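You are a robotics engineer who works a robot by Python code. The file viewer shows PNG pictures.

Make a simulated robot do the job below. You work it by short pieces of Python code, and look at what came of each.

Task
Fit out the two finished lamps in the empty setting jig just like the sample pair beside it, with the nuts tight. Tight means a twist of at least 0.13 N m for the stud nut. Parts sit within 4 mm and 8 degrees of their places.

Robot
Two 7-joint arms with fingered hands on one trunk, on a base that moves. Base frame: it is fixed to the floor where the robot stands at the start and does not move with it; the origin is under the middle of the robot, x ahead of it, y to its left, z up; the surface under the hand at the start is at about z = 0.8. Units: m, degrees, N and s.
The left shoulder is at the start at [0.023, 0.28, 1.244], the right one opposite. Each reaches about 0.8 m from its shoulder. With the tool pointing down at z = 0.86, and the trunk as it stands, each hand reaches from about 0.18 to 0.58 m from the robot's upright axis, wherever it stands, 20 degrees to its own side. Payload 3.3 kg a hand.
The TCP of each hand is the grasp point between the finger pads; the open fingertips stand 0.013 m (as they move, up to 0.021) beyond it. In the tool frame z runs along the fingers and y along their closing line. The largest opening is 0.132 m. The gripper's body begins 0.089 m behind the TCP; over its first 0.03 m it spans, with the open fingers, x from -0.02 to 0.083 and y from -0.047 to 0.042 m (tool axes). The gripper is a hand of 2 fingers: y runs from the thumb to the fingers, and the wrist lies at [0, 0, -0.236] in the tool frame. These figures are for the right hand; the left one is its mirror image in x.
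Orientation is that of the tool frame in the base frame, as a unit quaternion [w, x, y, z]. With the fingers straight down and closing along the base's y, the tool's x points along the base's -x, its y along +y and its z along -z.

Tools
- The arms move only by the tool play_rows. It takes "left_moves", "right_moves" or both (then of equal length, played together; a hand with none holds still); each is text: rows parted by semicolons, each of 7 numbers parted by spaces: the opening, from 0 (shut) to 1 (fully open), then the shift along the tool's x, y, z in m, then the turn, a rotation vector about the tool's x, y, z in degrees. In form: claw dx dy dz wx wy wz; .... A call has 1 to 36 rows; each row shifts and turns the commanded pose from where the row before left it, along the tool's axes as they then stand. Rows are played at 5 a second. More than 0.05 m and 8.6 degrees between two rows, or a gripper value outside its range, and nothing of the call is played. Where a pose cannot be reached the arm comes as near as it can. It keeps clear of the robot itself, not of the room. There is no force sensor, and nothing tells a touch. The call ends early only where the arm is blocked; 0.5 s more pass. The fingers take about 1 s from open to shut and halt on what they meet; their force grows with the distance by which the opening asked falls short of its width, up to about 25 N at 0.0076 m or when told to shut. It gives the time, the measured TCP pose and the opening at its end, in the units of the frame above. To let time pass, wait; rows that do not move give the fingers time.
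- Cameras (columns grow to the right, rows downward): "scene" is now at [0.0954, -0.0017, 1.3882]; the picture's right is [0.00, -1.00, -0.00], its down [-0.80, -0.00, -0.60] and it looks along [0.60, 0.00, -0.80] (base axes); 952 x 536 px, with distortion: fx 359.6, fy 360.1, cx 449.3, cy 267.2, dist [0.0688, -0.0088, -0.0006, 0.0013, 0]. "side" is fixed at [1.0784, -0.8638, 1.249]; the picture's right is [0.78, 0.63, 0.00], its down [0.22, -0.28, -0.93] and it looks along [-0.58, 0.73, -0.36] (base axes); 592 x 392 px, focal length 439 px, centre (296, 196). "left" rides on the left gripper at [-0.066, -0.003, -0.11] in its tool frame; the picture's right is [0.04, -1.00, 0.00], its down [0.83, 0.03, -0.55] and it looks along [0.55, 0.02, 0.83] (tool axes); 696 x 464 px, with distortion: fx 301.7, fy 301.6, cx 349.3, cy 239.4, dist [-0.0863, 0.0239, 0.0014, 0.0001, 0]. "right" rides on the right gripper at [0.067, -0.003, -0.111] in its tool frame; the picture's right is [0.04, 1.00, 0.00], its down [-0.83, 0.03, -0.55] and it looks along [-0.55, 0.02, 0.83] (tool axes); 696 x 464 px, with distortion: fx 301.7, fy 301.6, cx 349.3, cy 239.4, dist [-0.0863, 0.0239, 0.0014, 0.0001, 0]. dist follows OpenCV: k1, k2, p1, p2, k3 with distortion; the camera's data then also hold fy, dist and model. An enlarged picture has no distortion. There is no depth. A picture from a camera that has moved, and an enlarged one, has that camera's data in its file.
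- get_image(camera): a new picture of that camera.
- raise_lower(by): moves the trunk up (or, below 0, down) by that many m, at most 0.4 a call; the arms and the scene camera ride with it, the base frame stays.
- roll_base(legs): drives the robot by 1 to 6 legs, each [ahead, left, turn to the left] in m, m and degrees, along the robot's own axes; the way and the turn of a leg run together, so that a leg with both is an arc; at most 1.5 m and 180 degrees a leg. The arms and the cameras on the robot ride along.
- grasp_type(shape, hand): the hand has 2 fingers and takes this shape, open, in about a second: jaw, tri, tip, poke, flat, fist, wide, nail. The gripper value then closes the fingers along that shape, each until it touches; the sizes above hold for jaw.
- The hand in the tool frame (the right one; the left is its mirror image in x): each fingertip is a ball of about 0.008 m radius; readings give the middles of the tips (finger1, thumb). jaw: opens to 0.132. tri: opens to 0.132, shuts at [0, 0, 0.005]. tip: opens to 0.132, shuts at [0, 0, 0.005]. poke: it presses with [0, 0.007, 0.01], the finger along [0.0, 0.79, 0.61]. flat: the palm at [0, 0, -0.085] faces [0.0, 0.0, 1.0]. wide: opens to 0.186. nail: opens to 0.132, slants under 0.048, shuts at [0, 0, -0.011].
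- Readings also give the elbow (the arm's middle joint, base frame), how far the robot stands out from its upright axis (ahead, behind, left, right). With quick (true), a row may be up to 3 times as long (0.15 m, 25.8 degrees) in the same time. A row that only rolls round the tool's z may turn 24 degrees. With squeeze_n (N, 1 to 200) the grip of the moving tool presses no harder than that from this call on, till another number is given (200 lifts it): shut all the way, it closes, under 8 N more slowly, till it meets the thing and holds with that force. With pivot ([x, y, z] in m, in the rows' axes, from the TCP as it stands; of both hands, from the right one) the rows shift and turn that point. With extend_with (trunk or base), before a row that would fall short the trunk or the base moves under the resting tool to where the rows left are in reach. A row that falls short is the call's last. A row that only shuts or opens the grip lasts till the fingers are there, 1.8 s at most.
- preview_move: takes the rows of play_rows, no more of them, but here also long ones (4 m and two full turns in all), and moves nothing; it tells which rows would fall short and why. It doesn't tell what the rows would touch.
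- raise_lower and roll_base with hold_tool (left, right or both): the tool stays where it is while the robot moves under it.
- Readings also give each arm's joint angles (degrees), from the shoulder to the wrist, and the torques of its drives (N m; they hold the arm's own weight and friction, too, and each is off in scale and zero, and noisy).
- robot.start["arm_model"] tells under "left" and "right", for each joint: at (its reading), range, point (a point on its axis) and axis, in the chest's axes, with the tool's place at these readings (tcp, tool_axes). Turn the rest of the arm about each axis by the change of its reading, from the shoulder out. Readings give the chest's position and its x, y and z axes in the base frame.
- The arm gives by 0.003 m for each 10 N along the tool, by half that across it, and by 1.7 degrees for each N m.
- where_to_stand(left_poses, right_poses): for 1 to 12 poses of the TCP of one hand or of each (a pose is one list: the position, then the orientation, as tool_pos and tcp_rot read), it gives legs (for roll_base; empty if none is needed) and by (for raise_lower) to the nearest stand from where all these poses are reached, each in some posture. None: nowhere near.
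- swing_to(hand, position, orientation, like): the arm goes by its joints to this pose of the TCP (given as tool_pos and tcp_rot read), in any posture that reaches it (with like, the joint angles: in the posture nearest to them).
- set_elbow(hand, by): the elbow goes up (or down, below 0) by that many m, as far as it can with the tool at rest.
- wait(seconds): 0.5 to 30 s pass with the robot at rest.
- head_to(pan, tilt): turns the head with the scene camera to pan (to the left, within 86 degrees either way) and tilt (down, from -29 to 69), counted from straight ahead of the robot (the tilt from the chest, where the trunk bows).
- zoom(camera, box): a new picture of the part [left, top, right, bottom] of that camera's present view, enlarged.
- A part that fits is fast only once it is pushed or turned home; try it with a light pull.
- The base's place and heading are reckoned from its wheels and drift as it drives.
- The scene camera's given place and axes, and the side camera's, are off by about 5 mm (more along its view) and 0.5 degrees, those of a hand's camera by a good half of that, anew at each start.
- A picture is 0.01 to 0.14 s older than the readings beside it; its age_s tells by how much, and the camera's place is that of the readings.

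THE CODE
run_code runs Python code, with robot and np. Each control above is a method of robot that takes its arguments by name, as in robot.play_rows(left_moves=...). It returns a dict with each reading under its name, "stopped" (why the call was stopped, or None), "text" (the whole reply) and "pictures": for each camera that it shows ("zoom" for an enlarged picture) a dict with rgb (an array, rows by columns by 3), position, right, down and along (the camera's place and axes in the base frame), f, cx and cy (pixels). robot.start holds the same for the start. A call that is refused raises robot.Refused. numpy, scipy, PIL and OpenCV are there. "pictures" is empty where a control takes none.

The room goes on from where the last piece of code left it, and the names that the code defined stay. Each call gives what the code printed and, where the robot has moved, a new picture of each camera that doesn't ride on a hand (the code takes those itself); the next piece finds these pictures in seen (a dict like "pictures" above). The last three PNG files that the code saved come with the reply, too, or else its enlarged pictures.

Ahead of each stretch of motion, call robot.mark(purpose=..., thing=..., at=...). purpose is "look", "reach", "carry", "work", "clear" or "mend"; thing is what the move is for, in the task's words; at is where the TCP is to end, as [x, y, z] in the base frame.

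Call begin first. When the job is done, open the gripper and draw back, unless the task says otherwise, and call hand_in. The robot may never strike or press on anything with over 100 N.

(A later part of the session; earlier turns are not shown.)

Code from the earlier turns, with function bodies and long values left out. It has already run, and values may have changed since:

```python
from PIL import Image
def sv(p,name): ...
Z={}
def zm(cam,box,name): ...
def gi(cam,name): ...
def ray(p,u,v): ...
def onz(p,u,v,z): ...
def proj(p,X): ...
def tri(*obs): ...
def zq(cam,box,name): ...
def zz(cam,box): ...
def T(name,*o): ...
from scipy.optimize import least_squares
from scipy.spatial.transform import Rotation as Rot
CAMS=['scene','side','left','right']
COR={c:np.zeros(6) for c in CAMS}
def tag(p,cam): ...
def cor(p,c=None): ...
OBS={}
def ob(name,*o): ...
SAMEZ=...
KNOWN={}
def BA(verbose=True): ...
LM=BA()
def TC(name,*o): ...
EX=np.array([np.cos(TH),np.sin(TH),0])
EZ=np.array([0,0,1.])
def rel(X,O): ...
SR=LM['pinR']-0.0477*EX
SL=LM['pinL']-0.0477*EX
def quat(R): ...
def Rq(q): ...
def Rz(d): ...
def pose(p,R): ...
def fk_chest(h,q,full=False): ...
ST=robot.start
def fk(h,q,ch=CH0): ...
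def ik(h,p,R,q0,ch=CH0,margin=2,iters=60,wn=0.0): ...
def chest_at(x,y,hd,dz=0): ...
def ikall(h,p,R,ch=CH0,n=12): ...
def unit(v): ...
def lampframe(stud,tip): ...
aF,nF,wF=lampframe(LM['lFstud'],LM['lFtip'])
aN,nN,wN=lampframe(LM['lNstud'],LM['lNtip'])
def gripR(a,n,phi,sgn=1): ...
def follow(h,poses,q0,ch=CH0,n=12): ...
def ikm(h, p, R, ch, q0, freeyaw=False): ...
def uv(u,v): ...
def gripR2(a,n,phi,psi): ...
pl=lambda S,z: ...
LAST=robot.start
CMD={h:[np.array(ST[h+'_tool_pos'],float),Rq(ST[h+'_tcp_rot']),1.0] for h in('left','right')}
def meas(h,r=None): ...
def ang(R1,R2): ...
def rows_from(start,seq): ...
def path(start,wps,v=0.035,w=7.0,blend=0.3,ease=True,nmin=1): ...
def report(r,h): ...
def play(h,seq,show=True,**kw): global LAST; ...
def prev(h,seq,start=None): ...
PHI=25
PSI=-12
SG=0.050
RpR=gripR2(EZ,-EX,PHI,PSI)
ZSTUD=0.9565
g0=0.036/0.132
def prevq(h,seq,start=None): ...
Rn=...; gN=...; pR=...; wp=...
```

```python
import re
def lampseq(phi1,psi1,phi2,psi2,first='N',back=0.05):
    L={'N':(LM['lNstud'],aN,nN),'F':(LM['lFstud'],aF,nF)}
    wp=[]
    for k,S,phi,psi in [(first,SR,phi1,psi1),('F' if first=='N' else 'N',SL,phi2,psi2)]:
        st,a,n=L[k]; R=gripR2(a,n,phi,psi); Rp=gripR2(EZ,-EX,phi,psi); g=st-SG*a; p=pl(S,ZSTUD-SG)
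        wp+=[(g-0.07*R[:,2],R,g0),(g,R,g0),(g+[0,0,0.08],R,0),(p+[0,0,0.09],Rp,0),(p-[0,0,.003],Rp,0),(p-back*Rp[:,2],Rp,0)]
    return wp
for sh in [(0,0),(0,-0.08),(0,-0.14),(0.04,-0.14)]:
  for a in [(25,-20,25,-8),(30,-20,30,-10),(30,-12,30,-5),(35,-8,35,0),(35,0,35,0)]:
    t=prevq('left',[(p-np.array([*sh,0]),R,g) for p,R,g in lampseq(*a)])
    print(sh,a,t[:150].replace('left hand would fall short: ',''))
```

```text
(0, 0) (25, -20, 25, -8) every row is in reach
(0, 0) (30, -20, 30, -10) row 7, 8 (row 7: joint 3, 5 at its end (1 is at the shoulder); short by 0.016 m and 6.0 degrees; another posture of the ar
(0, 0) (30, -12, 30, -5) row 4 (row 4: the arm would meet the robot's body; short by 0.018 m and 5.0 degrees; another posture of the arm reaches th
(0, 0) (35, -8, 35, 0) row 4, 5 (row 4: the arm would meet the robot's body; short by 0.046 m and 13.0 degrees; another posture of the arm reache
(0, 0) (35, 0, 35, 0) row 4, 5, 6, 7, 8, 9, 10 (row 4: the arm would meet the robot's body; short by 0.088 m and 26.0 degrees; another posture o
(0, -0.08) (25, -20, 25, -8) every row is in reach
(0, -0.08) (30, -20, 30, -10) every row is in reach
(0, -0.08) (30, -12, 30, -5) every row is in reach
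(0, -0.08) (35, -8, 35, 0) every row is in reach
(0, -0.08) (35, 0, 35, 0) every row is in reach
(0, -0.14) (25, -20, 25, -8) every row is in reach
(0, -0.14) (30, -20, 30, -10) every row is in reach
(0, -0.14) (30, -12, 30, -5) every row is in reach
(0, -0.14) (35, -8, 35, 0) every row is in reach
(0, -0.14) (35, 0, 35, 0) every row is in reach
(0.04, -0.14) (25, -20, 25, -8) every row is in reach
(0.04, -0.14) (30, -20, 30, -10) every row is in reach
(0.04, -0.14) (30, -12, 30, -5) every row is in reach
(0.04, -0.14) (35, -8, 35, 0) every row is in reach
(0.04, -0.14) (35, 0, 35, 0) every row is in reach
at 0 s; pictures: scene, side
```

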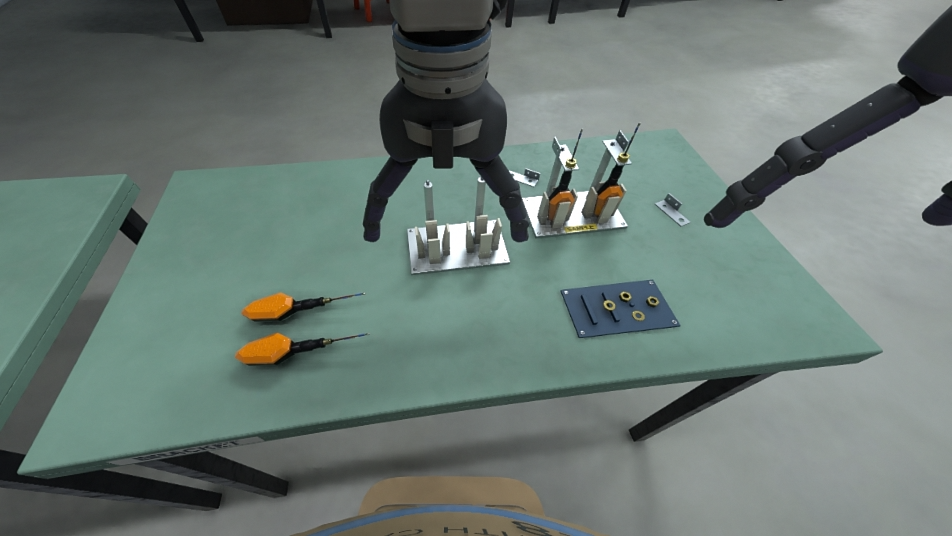

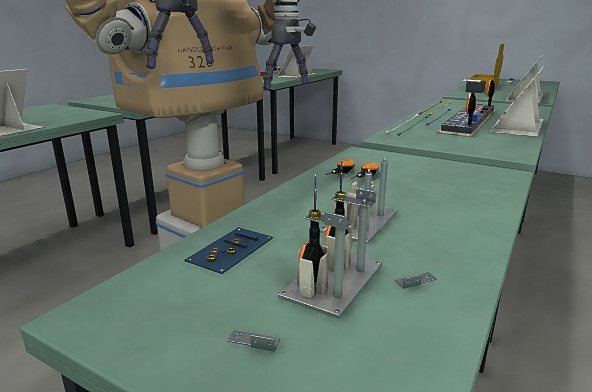

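```python
robot.mark(purpose="reach",thing="near lamp",at=[float(x) for x in (LM['lNstud']-SG*aN)])
r=robot.roll_base(legs=[[0,-0.10,0]]); LAST=r; print(r['text'])
def zt(cam,box,name=None):
    p=robot.zoom(camera=cam,box=[int(round(b)) for b in box])['pictures']['zoom']; p['cam']=cam; p['ep']=EPN
    if name: Z[name]=p; sv(p,name+'.png')
    return p
def full(cam,name=None):
    p=robot.get_image(camera=cam)['pictures'][cam]; p['cam']=cam; p['ep']=EPN
    if name: Z[name]=p; sv(p,name+'.png')
    return p
EPN=1; EP={0:np.zeros(6),1:np.zeros(6)}; C0=np.array([0.5,-0.1,0.85])
def Dm(e):
    R=Rot.from_rotvec(e[3:]).as_matrix(); return R, C0-R@C0+e[:3]
def cor(p,c=None,e=None):
    c=COR[p['cam']] if c is None else c
    R=np.array([p['right'],p['down'],p['along']],float).T
    U,_,Vt=np.linalg.svd(R); R=U@Vt
    R2=R@Rot.from_rotvec(c[3:]).as_matrix(); pos=np.array(p['position'])+R@c[:3]
    if p['cam']!='side':
        Rd,td=Dm(EP[p.get('ep',0)] if e is None else e); R2=Rd@R2; pos=Rd@pos+td
    q={k:v for k,v in p.items()}
    q['position']=pos; q['right'],q['down'],q['along']=R2.T
    return q
def zat(cam,X,half,name=None,ref=None):
    ref=ref or full(cam); u,v=proj(cor(ref),X); H,W=ref['rgb'].shape[:2]
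    hw=half; hh=half*H/W
    u=np.clip(u,hw,W-hw); v=np.clip(v,hh,H-hh)
    return zt(cam,[u-hw,v-hh,u+hw,v+hh],name)
S1=full('scene'); print(full('side')['position'])
s1_tray=zat('scene',LM['nut1'],80,'a',S1); s1_lamp=zat('scene',[0.40,0.23,0.82],85,'b',S1); s1_samp=zat('scene',[0.67,-0.27,0.9],110,'c',S1)
for p,ns in [(s1_tray,['tFL','tNL','tFR','tNR']),(s1_lamp,['lFtip','lNtip','lFstud','lNstud']),(s1_samp,['sNL','sNR','sFL','sTipL','sTipR'])]:
    print({n:np.round(proj(cor(p),LM[n])) for n in ns})
```

```text
time_s: 1.8
left_tool_pos: [0.3466, -0.0967, 1.1143]
left_tcp_rot: [-0.001, 0.0, 1.0, 0.0]
left_width: 0.132
left_shape: jaw
left_fingertips: [[-0.0001, 0.0735, 0.0049], [-0.0003, -0.0749, 0.0041]]
left_joint angles: [127.4, -10.7, -98.7, 76.3, -83.7, 38.5, -93.6]
left_joint torques: [8.55, 2.35, 5.3, -4.32, -0.1, 0.14, -0.07]
left_elbow: [0.2533, 0.096, 1.4097]
right_tool_pos: [0.3016, -0.3801, 1.1831]
right_tcp_rot: [-0.002, 0.001, 1.0, 0.001]
right_width: 0.1316
right_shape: jaw
right_fingertips: [[0.0003, 0.0731, 0.0051], [0.0004, -0.0741, 0.0052]]
right_joint angles: [153.7, 36.4, -116.2, 116.1, -83.6, 49.7, 70.7]
right_joint torques: [8.17, -2.3, 3.3, -3.22, -0.11, -0.04, 0.01]
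right_elbow: [0.1471, -0.5362, 1.4595]
trunk travel left (down, up): [-0.525, 0.236]
robot x, y, heading: [-0.0013, -0.1024, 0.1]
stands out: [0.439, 0.28, 0.34, 0.504]
chest position: [0.006, -0.1048, 1.2433]
chest axes: [[0.9998, -0.0003, -0.0179], [0.0003, 1.0, 0.001], [0.0179, -0.001, 0.9998]]
head pan, tilt: [0.2, 52.9]
[ 1.0784 -0.8638  1.249 ]
{'tFL': array([147., 250.]), 'tNL': array([214., 488.]), 'tFR': array([641., 192.]), 'tNR': array([745., 421.])}
{'lFtip': array([748.,  97.]), 'lNtip': array([744., 323.]), 'lFstud': array([551., 133.]), 'lNstud': array([533., 362.])}
{'sNL': array([289., 477.]), 'sNR': array([649., 440.]), 'sFL': array([249., 333.]), 'sTipL': array([419.,  34.]), 'sTipR': array([661.,  13.])}
at 2 s; pictures: scene, side, a.png, b.png, c.png
```

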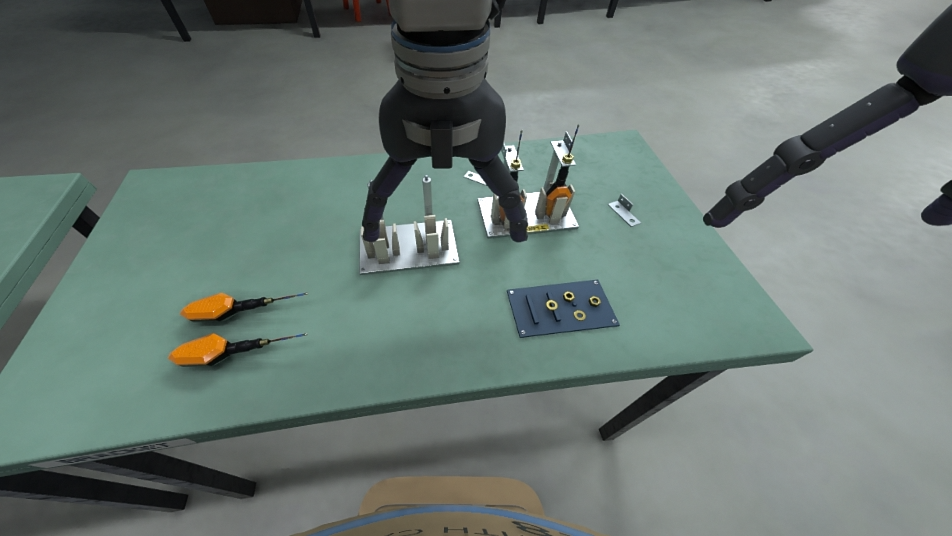

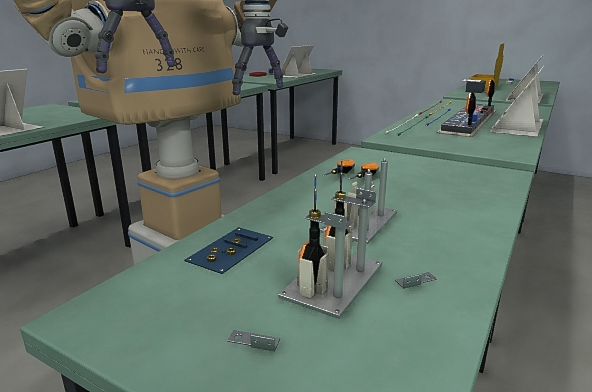

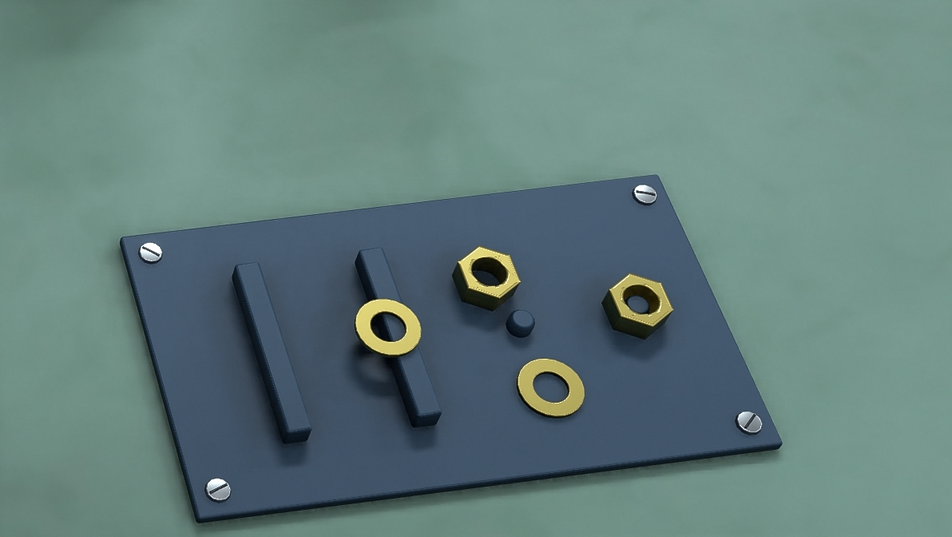

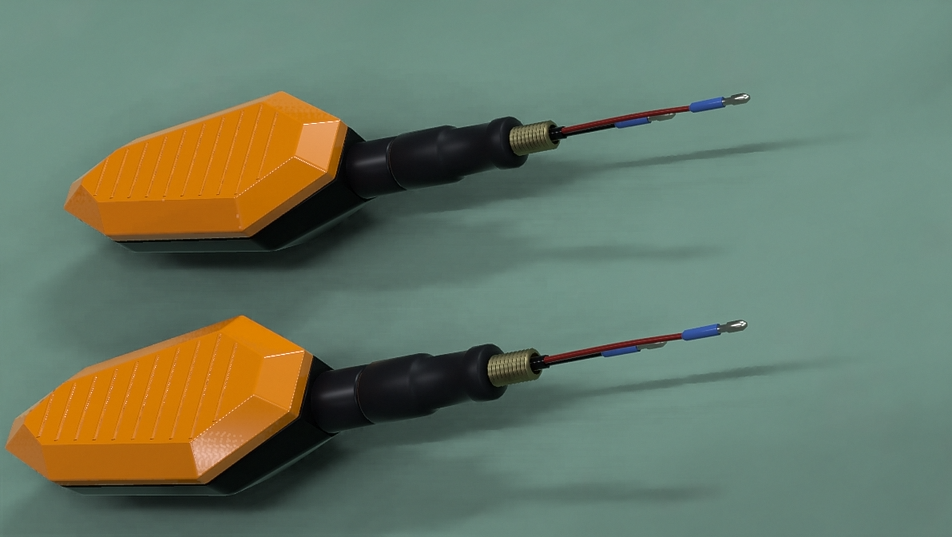

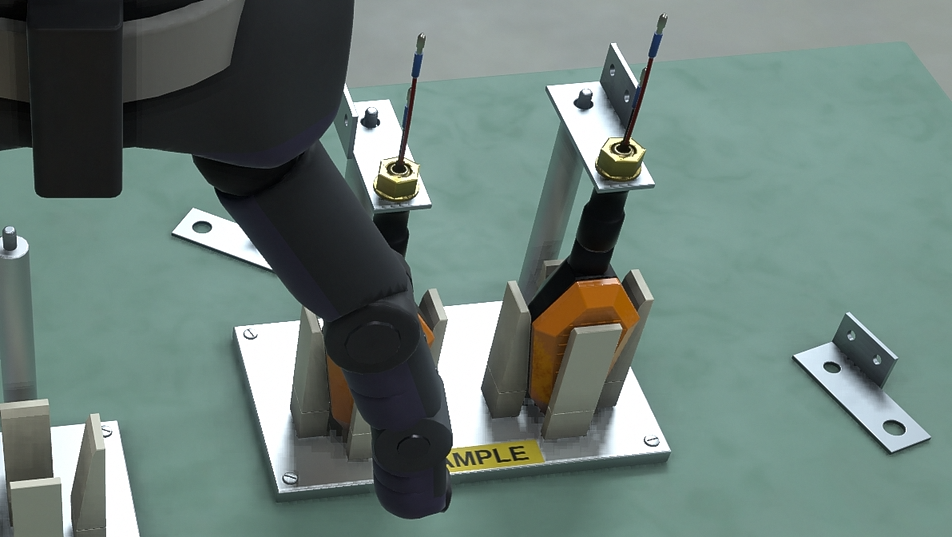

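```python
ob('tFL',(s1_tray,151,252)); ob('tNL',(s1_tray,218,489)); ob('tFR',(s1_tray,645,194)); ob('tNR',(s1_tray,749,422))
ob('wRail',(s1_tray,388,327)); ob('wFlat',(s1_tray,551,387)); ob('nut1',(s1_tray,489,270)); ob('nut2',(s1_tray,641,298))
ob('lFtip',(s1_lamp,750,98)); ob('lNtip',(s1_lamp,747,324)); ob('lFstud',(s1_lamp,554,134)); ob('lNstud',(s1_lamp,536,364))
ob('sNL',(s1_samp,290,479)); ob('sNR',(s1_samp,652,441)); ob('sFL',(s1_samp,250,334)); ob('sTipL',(s1_samp,421,34)); ob('sTipR',(s1_samp,664,14))
ob('pinR',(s1_samp,9,229)); ob('jFR',(s1_samp,105,431)); ob('b1big',(s1_samp,202,227)); ob('b2big',(s1_samp,894,428)); ob('sPinL',(s1_samp,372,109))
from scipy.sparse import lil_matrix
def BA(verbose=True,only=None):
    names=list(OBS); eps=[e for e in EP if e!=0]
    X0=[KNOWN[n][0] if n in KNOWN else (LM[n] if n in LM else tri(*[(cor(p),u,v) for p,u,v in OBS[n]])[0]) for n in names]
    no=24+6*len(eps)
    x0=np.concatenate([np.concatenate([COR[c] for c in CAMS]+[EP[e] for e in eps]),np.ravel(X0)])
    pics={id(p):{k:v for k,v in p.items() if k!='rgb'} for n in names for p,u,v in OBS[n]}
    def res(x,detail=False):
        C={c:x[6*i:6*i+6] for i,c in enumerate(CAMS)}; E={0:np.zeros(6)}; E.update({e:x[24+6*i:30+6*i] for i,e in enumerate(eps)})
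        X=dict(zip(names,x[no:].reshape(-1,3)))
        cp={k:cor(p,C[p['cam']],E[p.get('ep',0)]) for k,p in pics.items()}
        r=[];det={};dep=[]
        for j,n in enumerate(names):
            for p,u,v in OBS[n]:
                q=cp[id(p)]; d=np.linalg.norm(X[n]-q['position'])
                e=(proj(q,X[n])-[u,v]); sig=np.hypot(1.0,0.0003*q['f']/d)
                r+=list(e/sig); det.setdefault(n,[]).append(round(float(np.linalg.norm(e)*d/q['f']*1000),1)); dep+=[[j]]*2
            if n in KNOWN: r+=list((X[n]-KNOWN[n][0])/KNOWN[n][1]); dep+=[[j]]*3
        for g in SAMEZ:
            z=np.array([X[n][2] for n in g]); r+=list((z-z.mean())/0.0003); dep+=[[names.index(n) for n in g]]*len(g)
        for c in CAMS:
            s=1 if c in('scene','side') else 0.55
            r+=list(C[c]/(s*np.array([.003,.003,.006,.005,.005,.005]))); dep+=[[]]*6
        for e in eps: r+=list(E[e]/np.array([.01,.01,.0004,.0006,.0006,.02])); dep+=[[]]*6
        return (X,C,E,det,dep) if detail else np.array(r)
    dep=res(x0,True)[4]; Sp=lil_matrix((len(dep),len(x0))); Sp[:,:no]=1
    for i,d in enumerate(dep):
        for j in d: Sp[i,no+3*j:no+3*j+3]=1
    from scipy.optimize._numdiff import approx_derivative, group_columns
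    gr=group_columns(Sp)
    s=least_squares(res,x0,jac=lambda x:approx_derivative(res,x,method='2-point',abs_step=1e-7,sparsity=(Sp,gr)).toarray(),loss='soft_l1',f_scale=2,x_scale=0.001,max_nfev=15)
    X,C,E,det,_=res(s.x,True); COR.update({c:C[c].copy() for c in CAMS}); EP.update({e:E[e].copy() for e in eps})
    if verbose:
        for c in CAMS: print(c,C[c][:3]*1000,np.degrees(C[c][3:]))
        for e in eps: print('ep',e,E[e][:3]*1000,np.degrees(E[e][3:]))
        for n in (only or names): print(n,X[n],det[n])
    return X
LM=BA(only=['tFL','lNstud','lNtip','lFstud','lFtip','pinL','pinR','sNutL','b1big','b2big'])
def meas(h,r=None):
    r=r or LAST; Rd,td=Dm(EP[EPN]); return Rd@np.array(r[h+'_tool_pos'],float)+td,Rd@Rq(r[h+'_tcp_rot'])
def sync(h): p,R=meas(h); CMD[h]=[p,R,CMD[h][2]]
def mark(purpose,thing,at): 
    Rd,td=Dm(EP[EPN]); robot.mark(purpose=purpose,thing=thing,at=[round(float(x),4) for x in Rd.T@(np.array(at)-td)])
sync('left'); sync('right')
aF,nF,wF=lampframe(LM['lFstud'],LM['lFtip']); aN,nN,wN=lampframe(LM['lNstud'],LM['lNtip'])
SR=LM['pinR']-0.0477*EX; SL=LM['pinL']-0.0477*EX
PHI=32;PSI=-8
print(prevq('left',lampseq(PHI,PSI,PHI,0)))
Rn=gripR2(aN,nN,PHI,PSI); gN=LM['lNstud']-SG*aN
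mark('reach','near lamp',gN)
seq=path(CMD['left'],[(gN-0.15*Rn[:,2],Rn,0.32),(gN-0.05*Rn[:,2],Rn,0.30)],v=0.04,w=7.5)
print(len(seq),prevq('left',seq))
```

```text
scene [ 2.2473 -1.8364 13.2474] [-0.0604 -0.2333  0.0138]
side [-0.94    1.1002  0.0423] [-0.3637 -0.1532  0.1481]
left [-0.7395  0.1784 -5.9114] [ 0.0415  0.0359 -0.1097]
right [ 0.2425 -1.3383 -0.9453] [-0.0077 -0.0911  0.0554]
ep 1 [ 0.4561  1.131  -0.025 ] [-0.0009 -0.0093  0.001 ]
tFL [ 0.4761 -0.2178  0.8051] [0.2, 0.0, 0.3, 0.1]
lNstud [0.365  0.1953 0.8275] [0.3, 0.7, 0.2, 0.0, 0.1]
lNtip [0.3738 0.1321 0.836 ] [0.2, 0.4, 0.2, 0.3, 0.2]
lFstud [0.4442 0.2136 0.8275] [0.1, 0.6, 0.4, 0.2, 0.1]
lFtip [0.4528 0.1502 0.8358] [0.1, 0.5, 0.2, 0.1, 0.1]
pinL [0.6162 0.0402 0.9535] [0.4, 0.3]
pinR [ 0.6298 -0.0577  0.9535] [0.6, 0.4, 0.5]
sNutL [ 0.6655 -0.2232  0.9576] [0.2, 0.2, 0.1]
b1big [ 0.8196 -0.1502  0.8022] [0.3, 0.2, 0.6, 0.4]
b2big [ 0.6636 -0.4942  0.8023] [0.2, 0.2, 0.4]
every row is in reach
18 every row is in reach
at 2 s; pictures: scene, side
```

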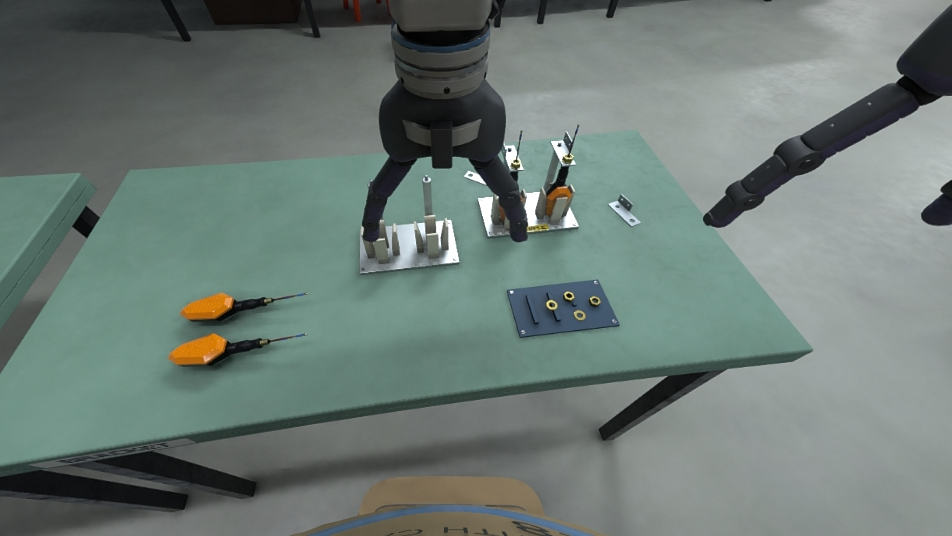

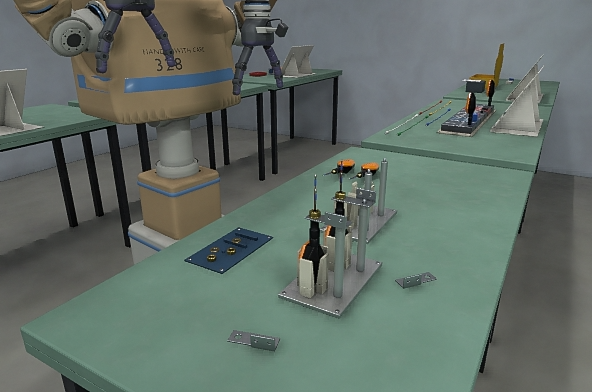

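```python
r=play('left',seq)
from PIL import ImageDraw
def draw(p,pts,name,lines=()):
    q=cor(p); im=Image.fromarray(p['rgb']).convert('RGB'); d=ImageDraw.Draw(im)
    for X in pts:
        u,v=proj(q,X); d.line([u-5,v,u+5,v],fill=(255,0,255)); d.line([u,v-5,u,v+5],fill=(255,0,255))
    for Ls in lines:
        d.line([tuple(proj(q,X)) for X in Ls],fill=(0,255,255))
    im.save(name+'.png')
def circ(c,r,ax=EZ,n=40):
    ax=unit(ax); e1=unit(np.cross(ax,[0.3,0.5,0.81]) if abs(ax[2])>0.9 else np.cross(ax,EZ)); e2=np.cross(ax,e1)
    return [np.array(c)+r*(np.cos(t)*e1+np.sin(t)*e2) for t in np.linspace(0,2*np.pi,n)]
def tips(h,r=None):
    r=r or LAST; p,R=meas(h,r); return [p+R@np.array(t) for t in r[h+'_fingertips']]
def sph(p,c,r): return circ(c,r,c-cor(p)['position'])
L1=full('left'); tp=tips('left')
draw(L1,[gN,LM['lNstud'],LM['lNtip'],LM['lFstud'],LM['lFtip']]+tp,'a',[sph(L1,t,0.008) for t in tp])
l1=zt('left',[230,110,470,270]); draw(l1,[gN,LM['lNstud'],LM['lNtip']]+tp,'b',[sph(l1,t,0.008) for t in tp])
```

```text
left t 6.6 stopped None pos [0.3667 0.2246 0.8683] err mm [-0.1 -0.1  2.3] rot err [-0.04 -0.16 -0.15] width 0.0382
   q [102.7, 12.2, -138.2, 89.4, -70.3, 15.2, -14.0] tau [11.08, -1.18, 4.85, -2.07, -0.69, 0.13, 0.06] tips [[0.0001, 0.0269, 0.0051], [0.0004, -0.028, 0.0056]]
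at 7 s; pictures: scene, side, a.png, b.png
```

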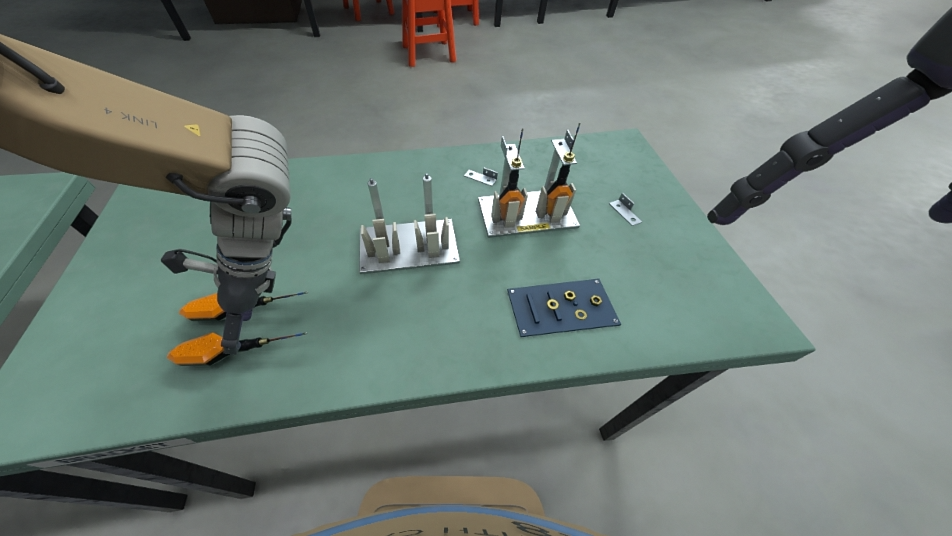

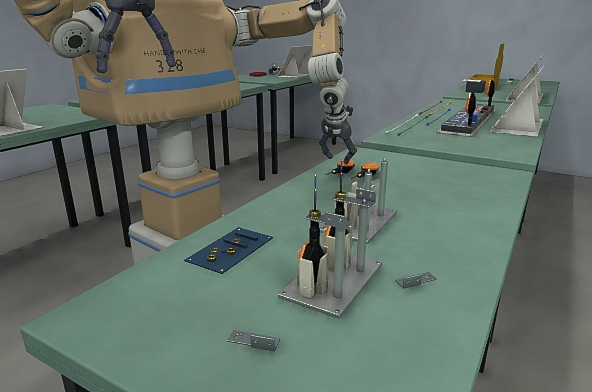

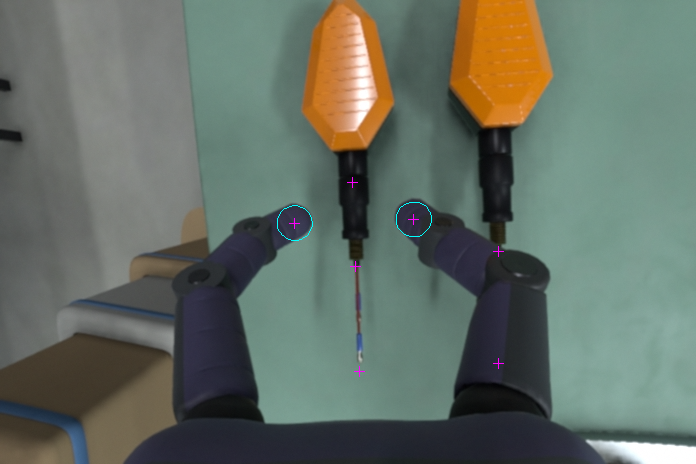

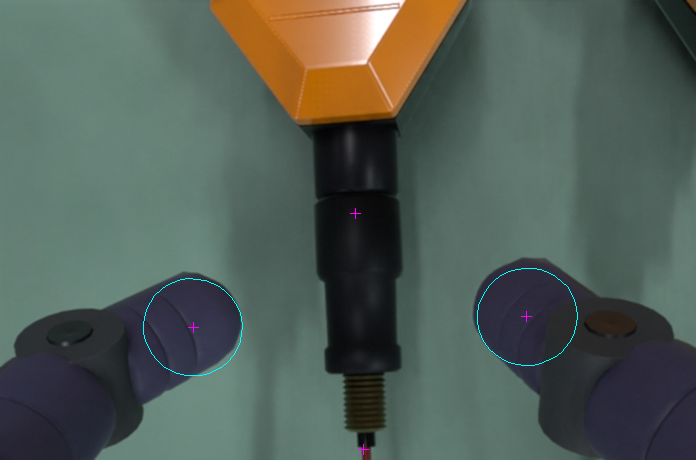

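```python
l2=zt('left',[290,290,430,383],'a'); l3=zt('left',[430,170,570,263],'b')
print(proj(cor(l2),LM['lNtip']),proj(cor(l3),LM['lFstud']))
```

```text
[342.847  397.5884] [326.7677 399.4519]
at 7 s; pictures: a.png, b.png
```

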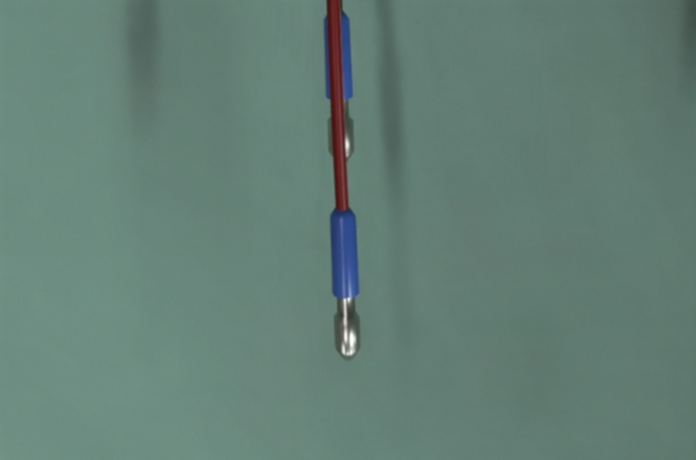

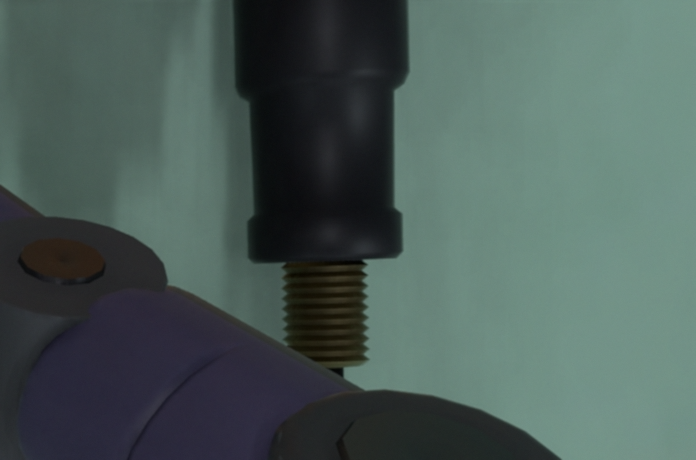

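```python
ob('lNtip',(l2,348,358)); ob('lNstud',(l1,365,430)); ob('lFstud',(l3,327,363))
def known(name,X,sig,*o): KNOWN[name]=(np.array(X),sig); OBS[name]=list(o)
# fingertips tie the hand camera to the tool (stored in the tool frame via a fake epoch-free picture)
def tipobs(name,p,h,i,u,v,sig=0.0005):
    q={k:v_ for k,v_ in p.items()}; q['ep']=0
    P=np.array(LAST[h+'_tool_pos'])+Rq(LAST[h+'_tcp_rot'])@np.array(LAST[h+'_fingertips'][i])
    known(name,P,sig,(q,u,v))
tipobs('Lt0',l1,'left',0,191,323); tipobs('Lt1',l1,'left',1,524,309)
LM=BA(only=['tFL','lNstud','lNtip','lFstud','lFtip','pinL','pinR','sNutL','b1big','b2big','Lt0','Lt1'])
print(meas('left'))
s2=zat('scene',gN+[0,0,.03],45,'a'); d2=zat('side',gN+[0,0,.03],45,'b')
tp=tips('left')
for p,n in((s2,'a'),(d2,'b')): draw(p,[LM['lNstud'],LM['lFstud']]+tp,n,[sph(p,t,0.008) for t in tp])
```

```text
scene [ 1.3503 -1.3605 10.2147] [-0.0576 -0.2168  0.0331]
side [-1.2977  1.9332 -6.7452] [-0.3936 -0.12    0.1546]
left [-0.4808  1.2473 -6.973 ] [ 0.0826 -0.0695 -0.1406]
right [-0.6761 -1.6636 -3.0279] [-0.0076 -0.1189  0.0681]
ep 1 [0.3675 0.399  0.0114] [ 0.0047 -0.0083  0.0137]
tFL [ 0.4765 -0.2186  0.8033] [0.2, 0.1, 0.3, 0.1]
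lNstud [0.3647 0.1974 0.8257] [0.3, 0.7, 0.3, 0.0, 0.1, 0.2]
lNtip [0.3736 0.134  0.8339] [0.2, 0.4, 0.5, 0.3, 0.2, 0.2]
lFstud [0.4446 0.216  0.8256] [0.1, 0.5, 0.3, 0.1, 0.1, 0.1]
lFtip [0.4531 0.1521 0.834 ] [0.1, 0.5, 0.2, 0.1, 0.2]
pinL [0.6176 0.0411 0.9527] [0.4, 0.4]
pinR [ 0.6312 -0.0574  0.9527] [0.6, 0.4, 0.5]
sNutL [ 0.6671 -0.2241  0.9569] [0.2, 0.2, 0.1]
b1big [ 0.8223 -0.1507  0.8004] [0.3, 0.2, 0.6, 0.4]
b2big [ 0.6651 -0.4969  0.8005] [0.2, 0.2, 0.4]
Lt0 [0.3386 0.2222 0.8675] [0.2]
Lt1 [0.3927 0.2288 0.8594] [0.2]
(array([0.3666, 0.2239, 0.8684]), array([[ 0.0507, -0.9841, -0.1704],
       [-0.9117, -0.1153,  0.3945],
       [-0.4078,  0.1354, -0.903 ]]))
at 7 s; pictures: a.png, b.png
```

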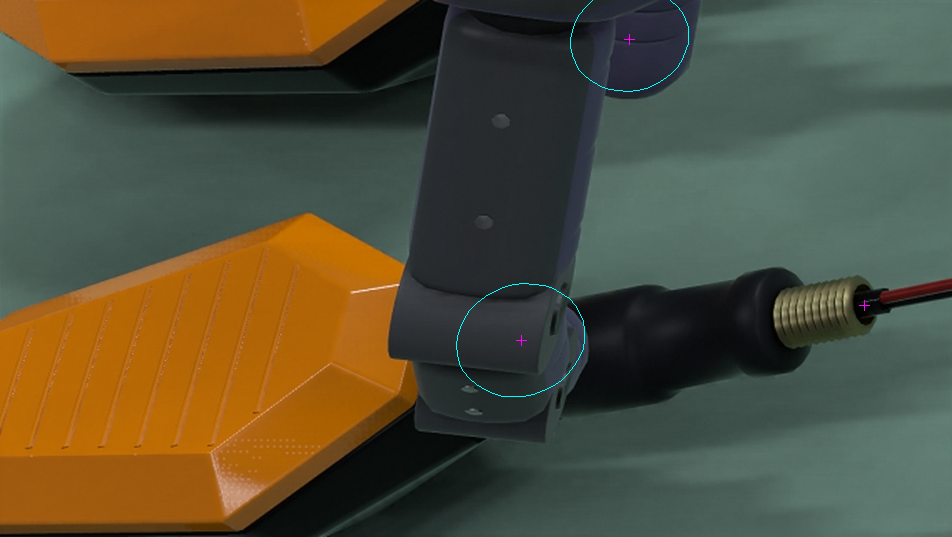

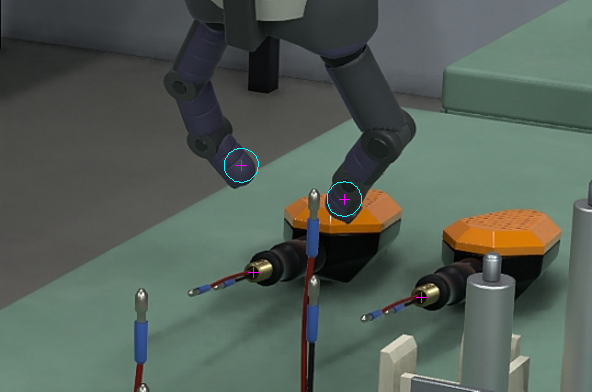

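```python
def go(h,wps,comp=True,**kw):
    """path to world targets; the present following error is taken off"""
    p,R=meas(h); off=(CMD[h][0]-p) if comp else np.zeros(3)
    pk={k:kw.pop(k) for k in list(kw) if k in('v','w','blend','ease','nmin')}
    seq=path(CMD[h],[(np.array(P)+off,RR,g) for P,RR,g in wps],**pk)
    return play(h,seq,**kw)
def grip(h,g,**kw): return play(h,[(CMD[h][0],CMD[h][1],g)],**kw)
aF,nF,wF=lampframe(LM['lFstud'],LM['lFtip']); aN,nN,wN=lampframe(LM['lNstud'],LM['lNtip'])
SR=LM['pinR']-0.0477*EX; SL=LM['pinL']-0.0477*EX
SG=0.052; gN=LM['lNstud']-SG*aN
tN=gN-0.004*Rn[:,2]
off=CMD['left'][0]-meas('left')[0]; print(off)
seq=path(CMD['left'],[(tN+0.6*off,Rn,0.30)],v=0.018)
r=play('left',seq)
print('target',tN,'tips',tips('left'))
r=grip('left',0)
print(tips('left'))
L2=full('left','a'); d2=zat('side',gN+[0,0,.01],45,'b')
```

```text
[ 0.0003  0.0008 -0.0024]
left t 8.1 stopped None pos [0.3577 0.2482 0.8232] err mm [-0.7  0.7  2. ] rot err [-0.04 -0.15 -0.14] width 0.0382
   q [94.7, 15.5, -138.0, 85.5, -68.8, 8.2, -17.0] tau [10.69, -0.41, 4.99, -1.99, -0.64, -0.04, 0.04] tips [[0.0001, 0.0269, 0.0051], [0.0004, -0.028, 0.0056]]
target [0.3582 0.2469 0.8227] tips [array([0.3304, 0.247 , 0.8222]), array([0.3843, 0.2532, 0.8142])]
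left t 9.7 stopped None pos [0.3581 0.2487 0.8232] err mm [-0.3  1.2  2. ] rot err [-0.2  -0.18 -0.05] width 0.0143
   q [94.7, 15.6, -138.0, 85.4, -68.8, 8.2, -17.1] tau [10.55, -0.52, 4.45, -1.82, -0.65, 0.03, 0.02] tips [[0.0, 0.0147, 0.0041], [0.0001, -0.0135, 0.0043]]
[array([0.3429, 0.2486, 0.8215]), array([0.3706, 0.2518, 0.8175])]
at 10 s; pictures: scene, side, a.png, b.png
```

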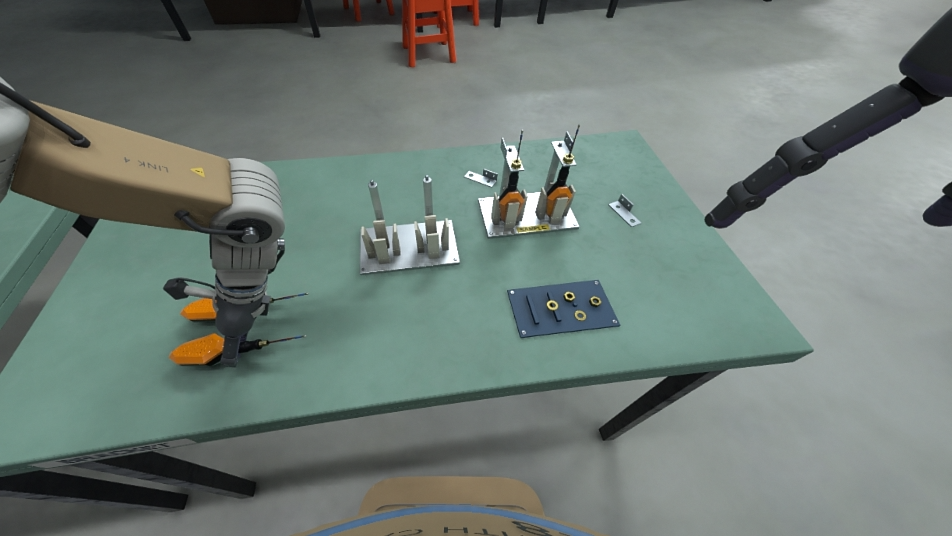

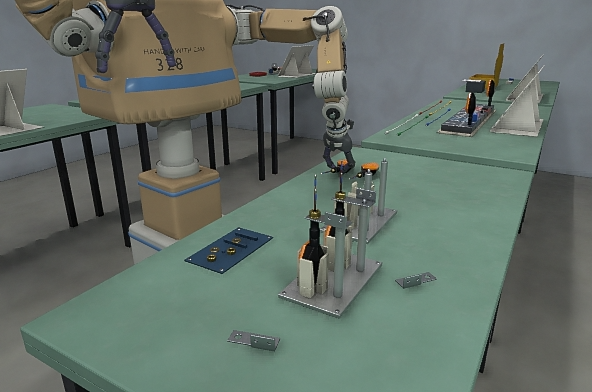

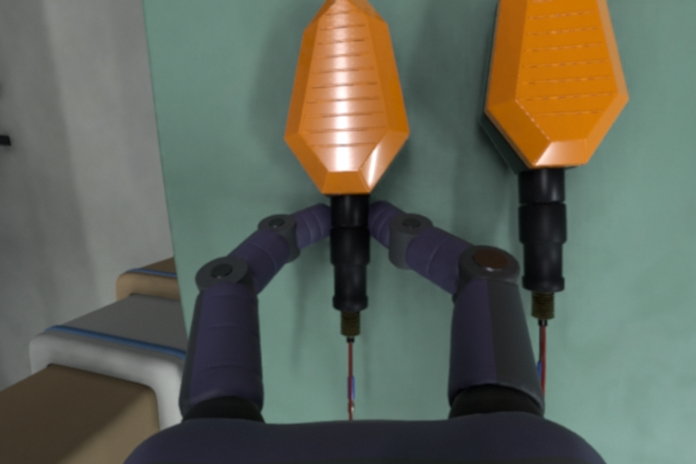

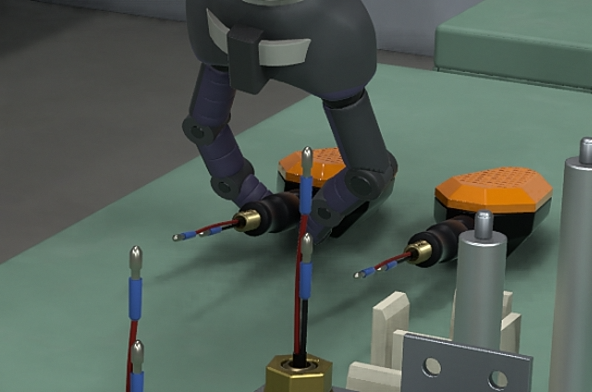

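```python
def slerp(R1,R2,t): return R1@Rot.from_rotvec(Rot.from_matrix(R1.T@R2).as_rotvec()*t).as_matrix()
RpR=gripR2(EZ,-EX,PHI,PSI); ZSTUD=LM['sNutL'][2]-0.0008
pR=pl(SR,ZSTUD-SG)-0.004*RpR[:,2]
mark('carry','near lamp',pR)
p0=CMD['left'][0]
seq=path(CMD['left'],[(p0+[0,0,0.06],Rn,0),(np.array([0.46,0.10,0.985]),slerp(Rn,RpR,0.55),0),(pR+[0,0,0.09],RpR,0)],v=0.03,w=6.5,blend=0.45)
print(len(seq),prevq('left',seq))
r=play('left',seq)
L3=full('left','a'); s3=zat('scene',pl(SR,0.96),85,'b'); d3=zat('side',pl(SR,0.98),80,'c')
```

```text
22 every row is in reach
left t 14.6 stopped None pos [ 0.5806 -0.0658  0.999 ] err mm [ 0.  -1.8  2.8] rot err [ 0.   -0.01  0.11] width 0.0003
   q [96.4, -5.1, -111.1, 80.0, -63.9, -49.0, 83.4] tau [10.75, 0.14, 6.24, -1.75, 0.05, -0.81, -0.05] tips [[0.0007, 0.0049, 0.0043], [-0.0005, -0.0029, 0.0026]]
at 15 s; pictures: scene, side, a.png, b.png, c.png
```

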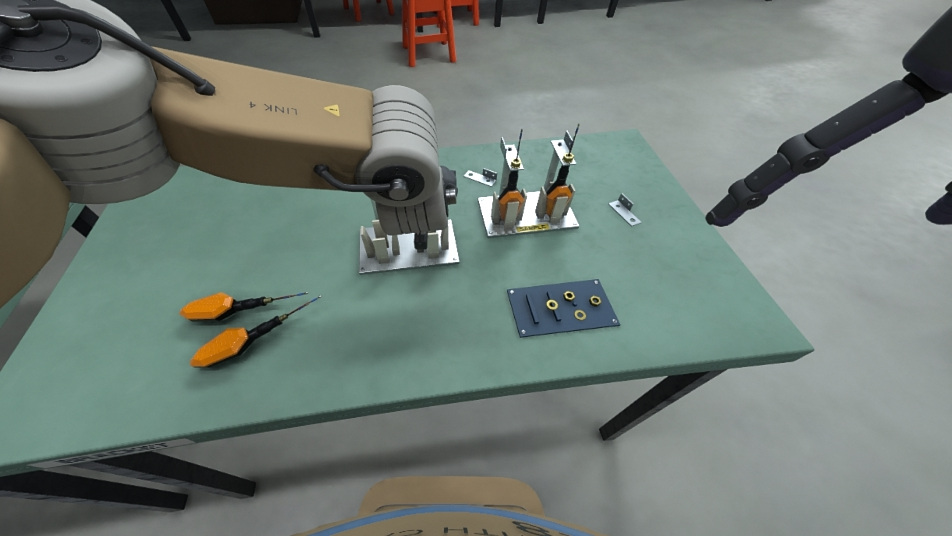

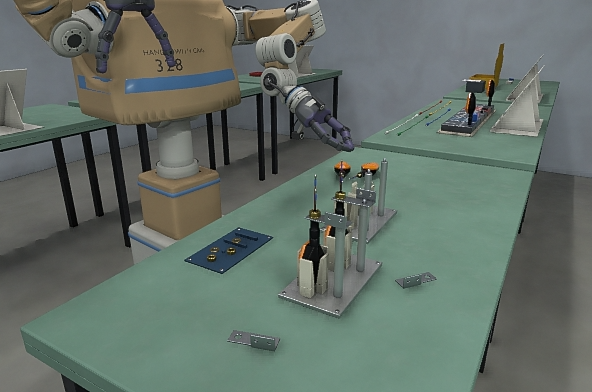

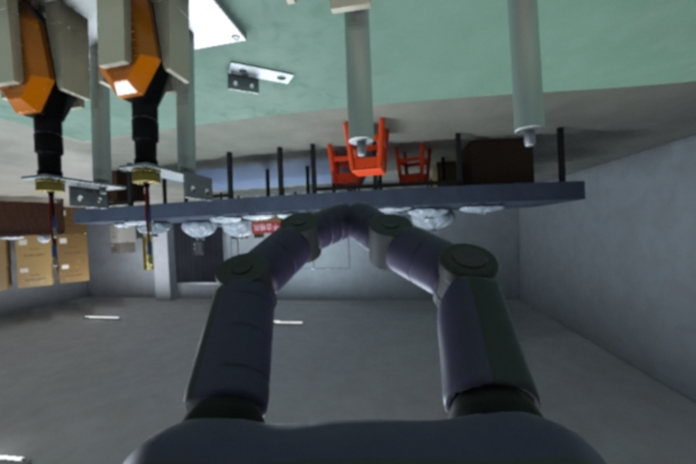

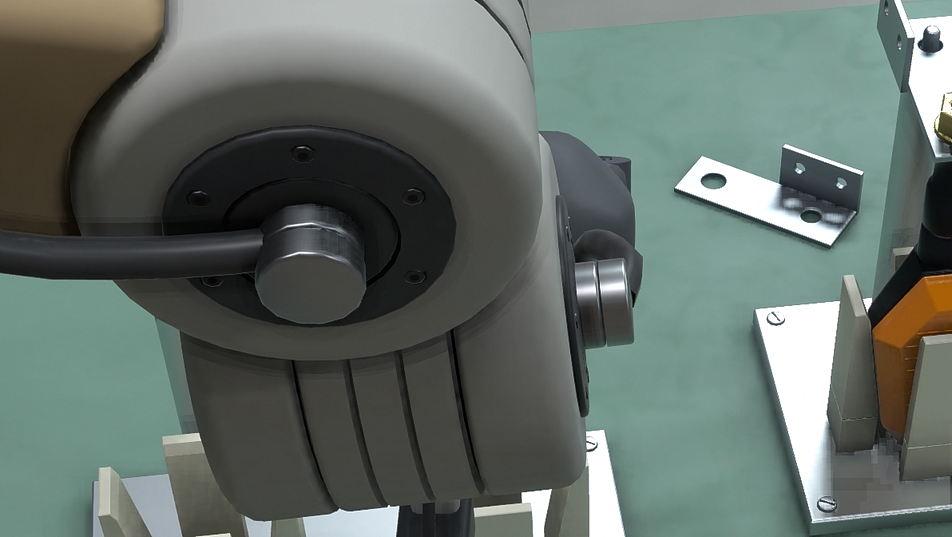

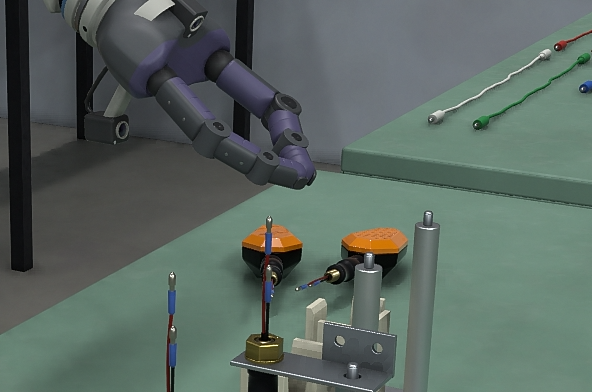

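```python
X=TC('stud end in grip',(L2,350,335),(d2,254,221))
print('before',LM['lNstud'])
tipsG=[np.array([0.3429, 0.2486, 0.8215]), np.array([0.3706, 0.2518, 0.8175])]
big=lambda p,box,k,name: Image.fromarray(p['rgb']).crop(box).resize(((box[2]-box[0])*k,(box[3]-box[1])*k),Image.BICUBIC).save(name+'.png')
draw(d2,tipsG+[LM['lNstud'],LM['lNtip']],'t',[sph(d2,t,0.008) for t in tipsG]); Image.open('t.png').crop((150,120,420,290)).resize((1080,680),Image.BICUBIC).save('a.png')
draw(L2,tipsG+[LM['lNstud'],LM['lNtip']],'t',[sph(L2,t,0.008) for t in tipsG]); Image.open('t.png').crop((240,150,470,350)).resize((920,800),Image.BICUBIC).save('b.png')
zq('side',[325,115,365,160],'c')
```

```text
stud end in grip [0.3644 0.2002 0.8301] [2. 2.]
before [0.3647 0.1974 0.8257]
at 15 s; pictures: t.png, b.png, c.png
```

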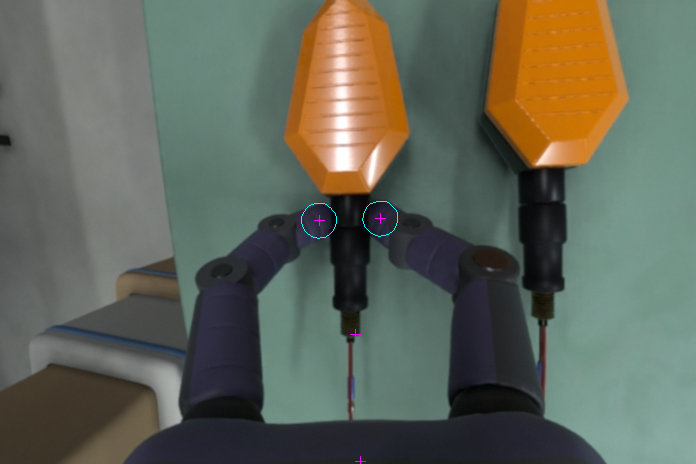

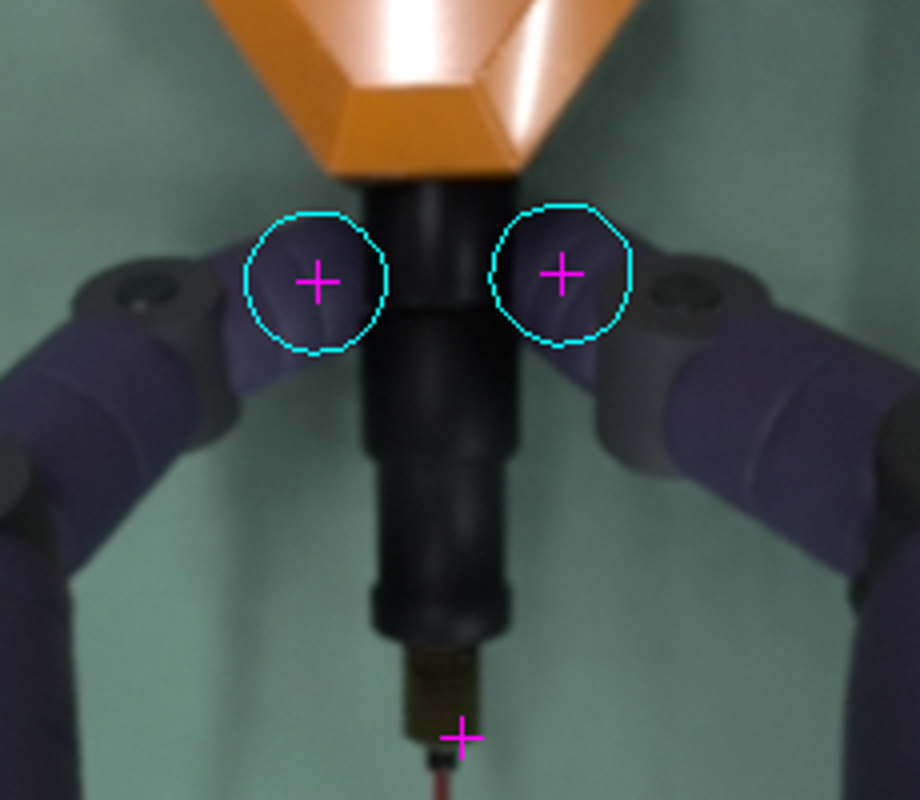

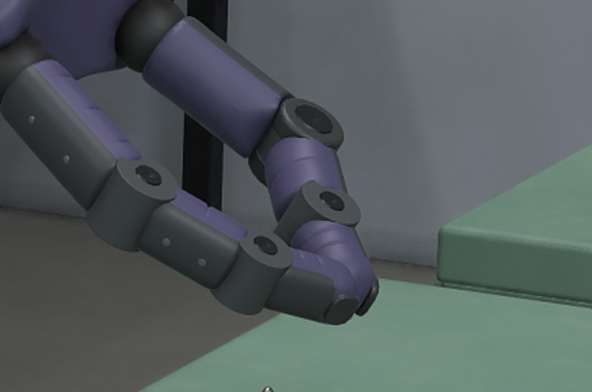

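View /workdir/runs/start0/a.png

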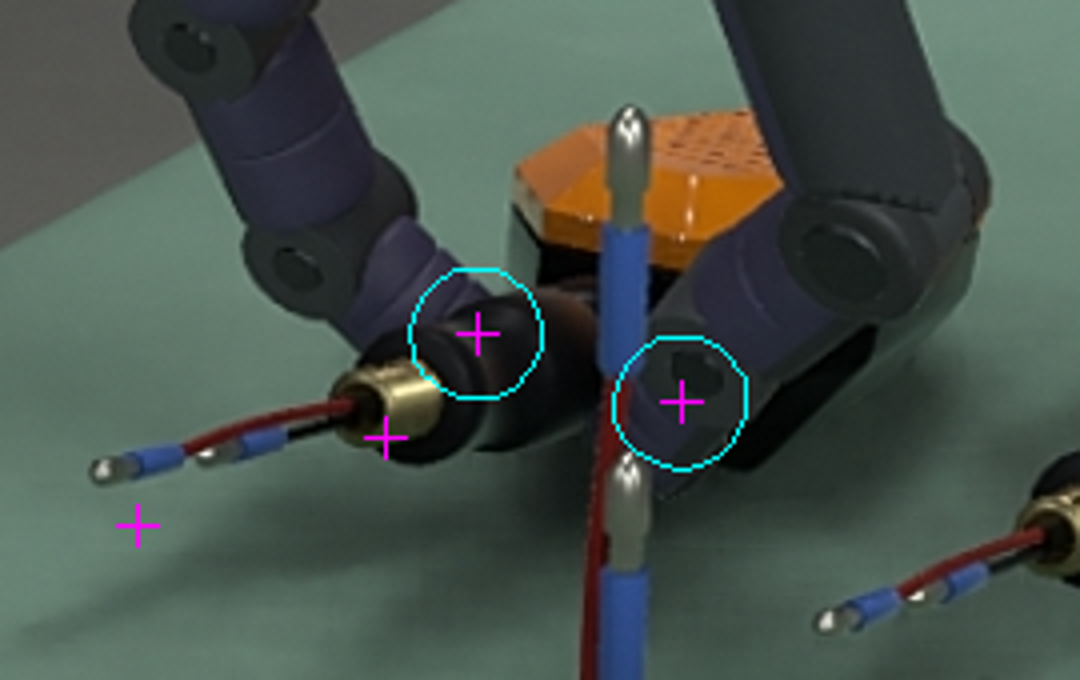

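```python
l4=zt('left',[320,100,560,180],'a'); l5=zt('left',[100,40,320,200],'b')
print({n:np.round(proj(cor(l4),LM[n])) for n in ['pinL','pinR']},{n:np.round(proj(cor(l5),LM[n])) for n in ['b1big','b1ft1','b1ft2','b1c']})
d4=zat('side',meas('left')[0]+[-0.05,0,0.01],50,'c'); tp=tips('left')
draw(d4,tp+[cor(L3)['position']],'c',[sph(d4,t,0.008) for t in tp])
```

```text
{'pinL': array([598., 242.]), 'pinR': array([113., 278.])} {'b1big': array([556., 128.]), 'b1ft1': array([496., 171.]), 'b1ft2': array([411., 155.]), 'b1c': array([416.,  80.])}
at 15 s; pictures: a.png, b.png, c.png
```

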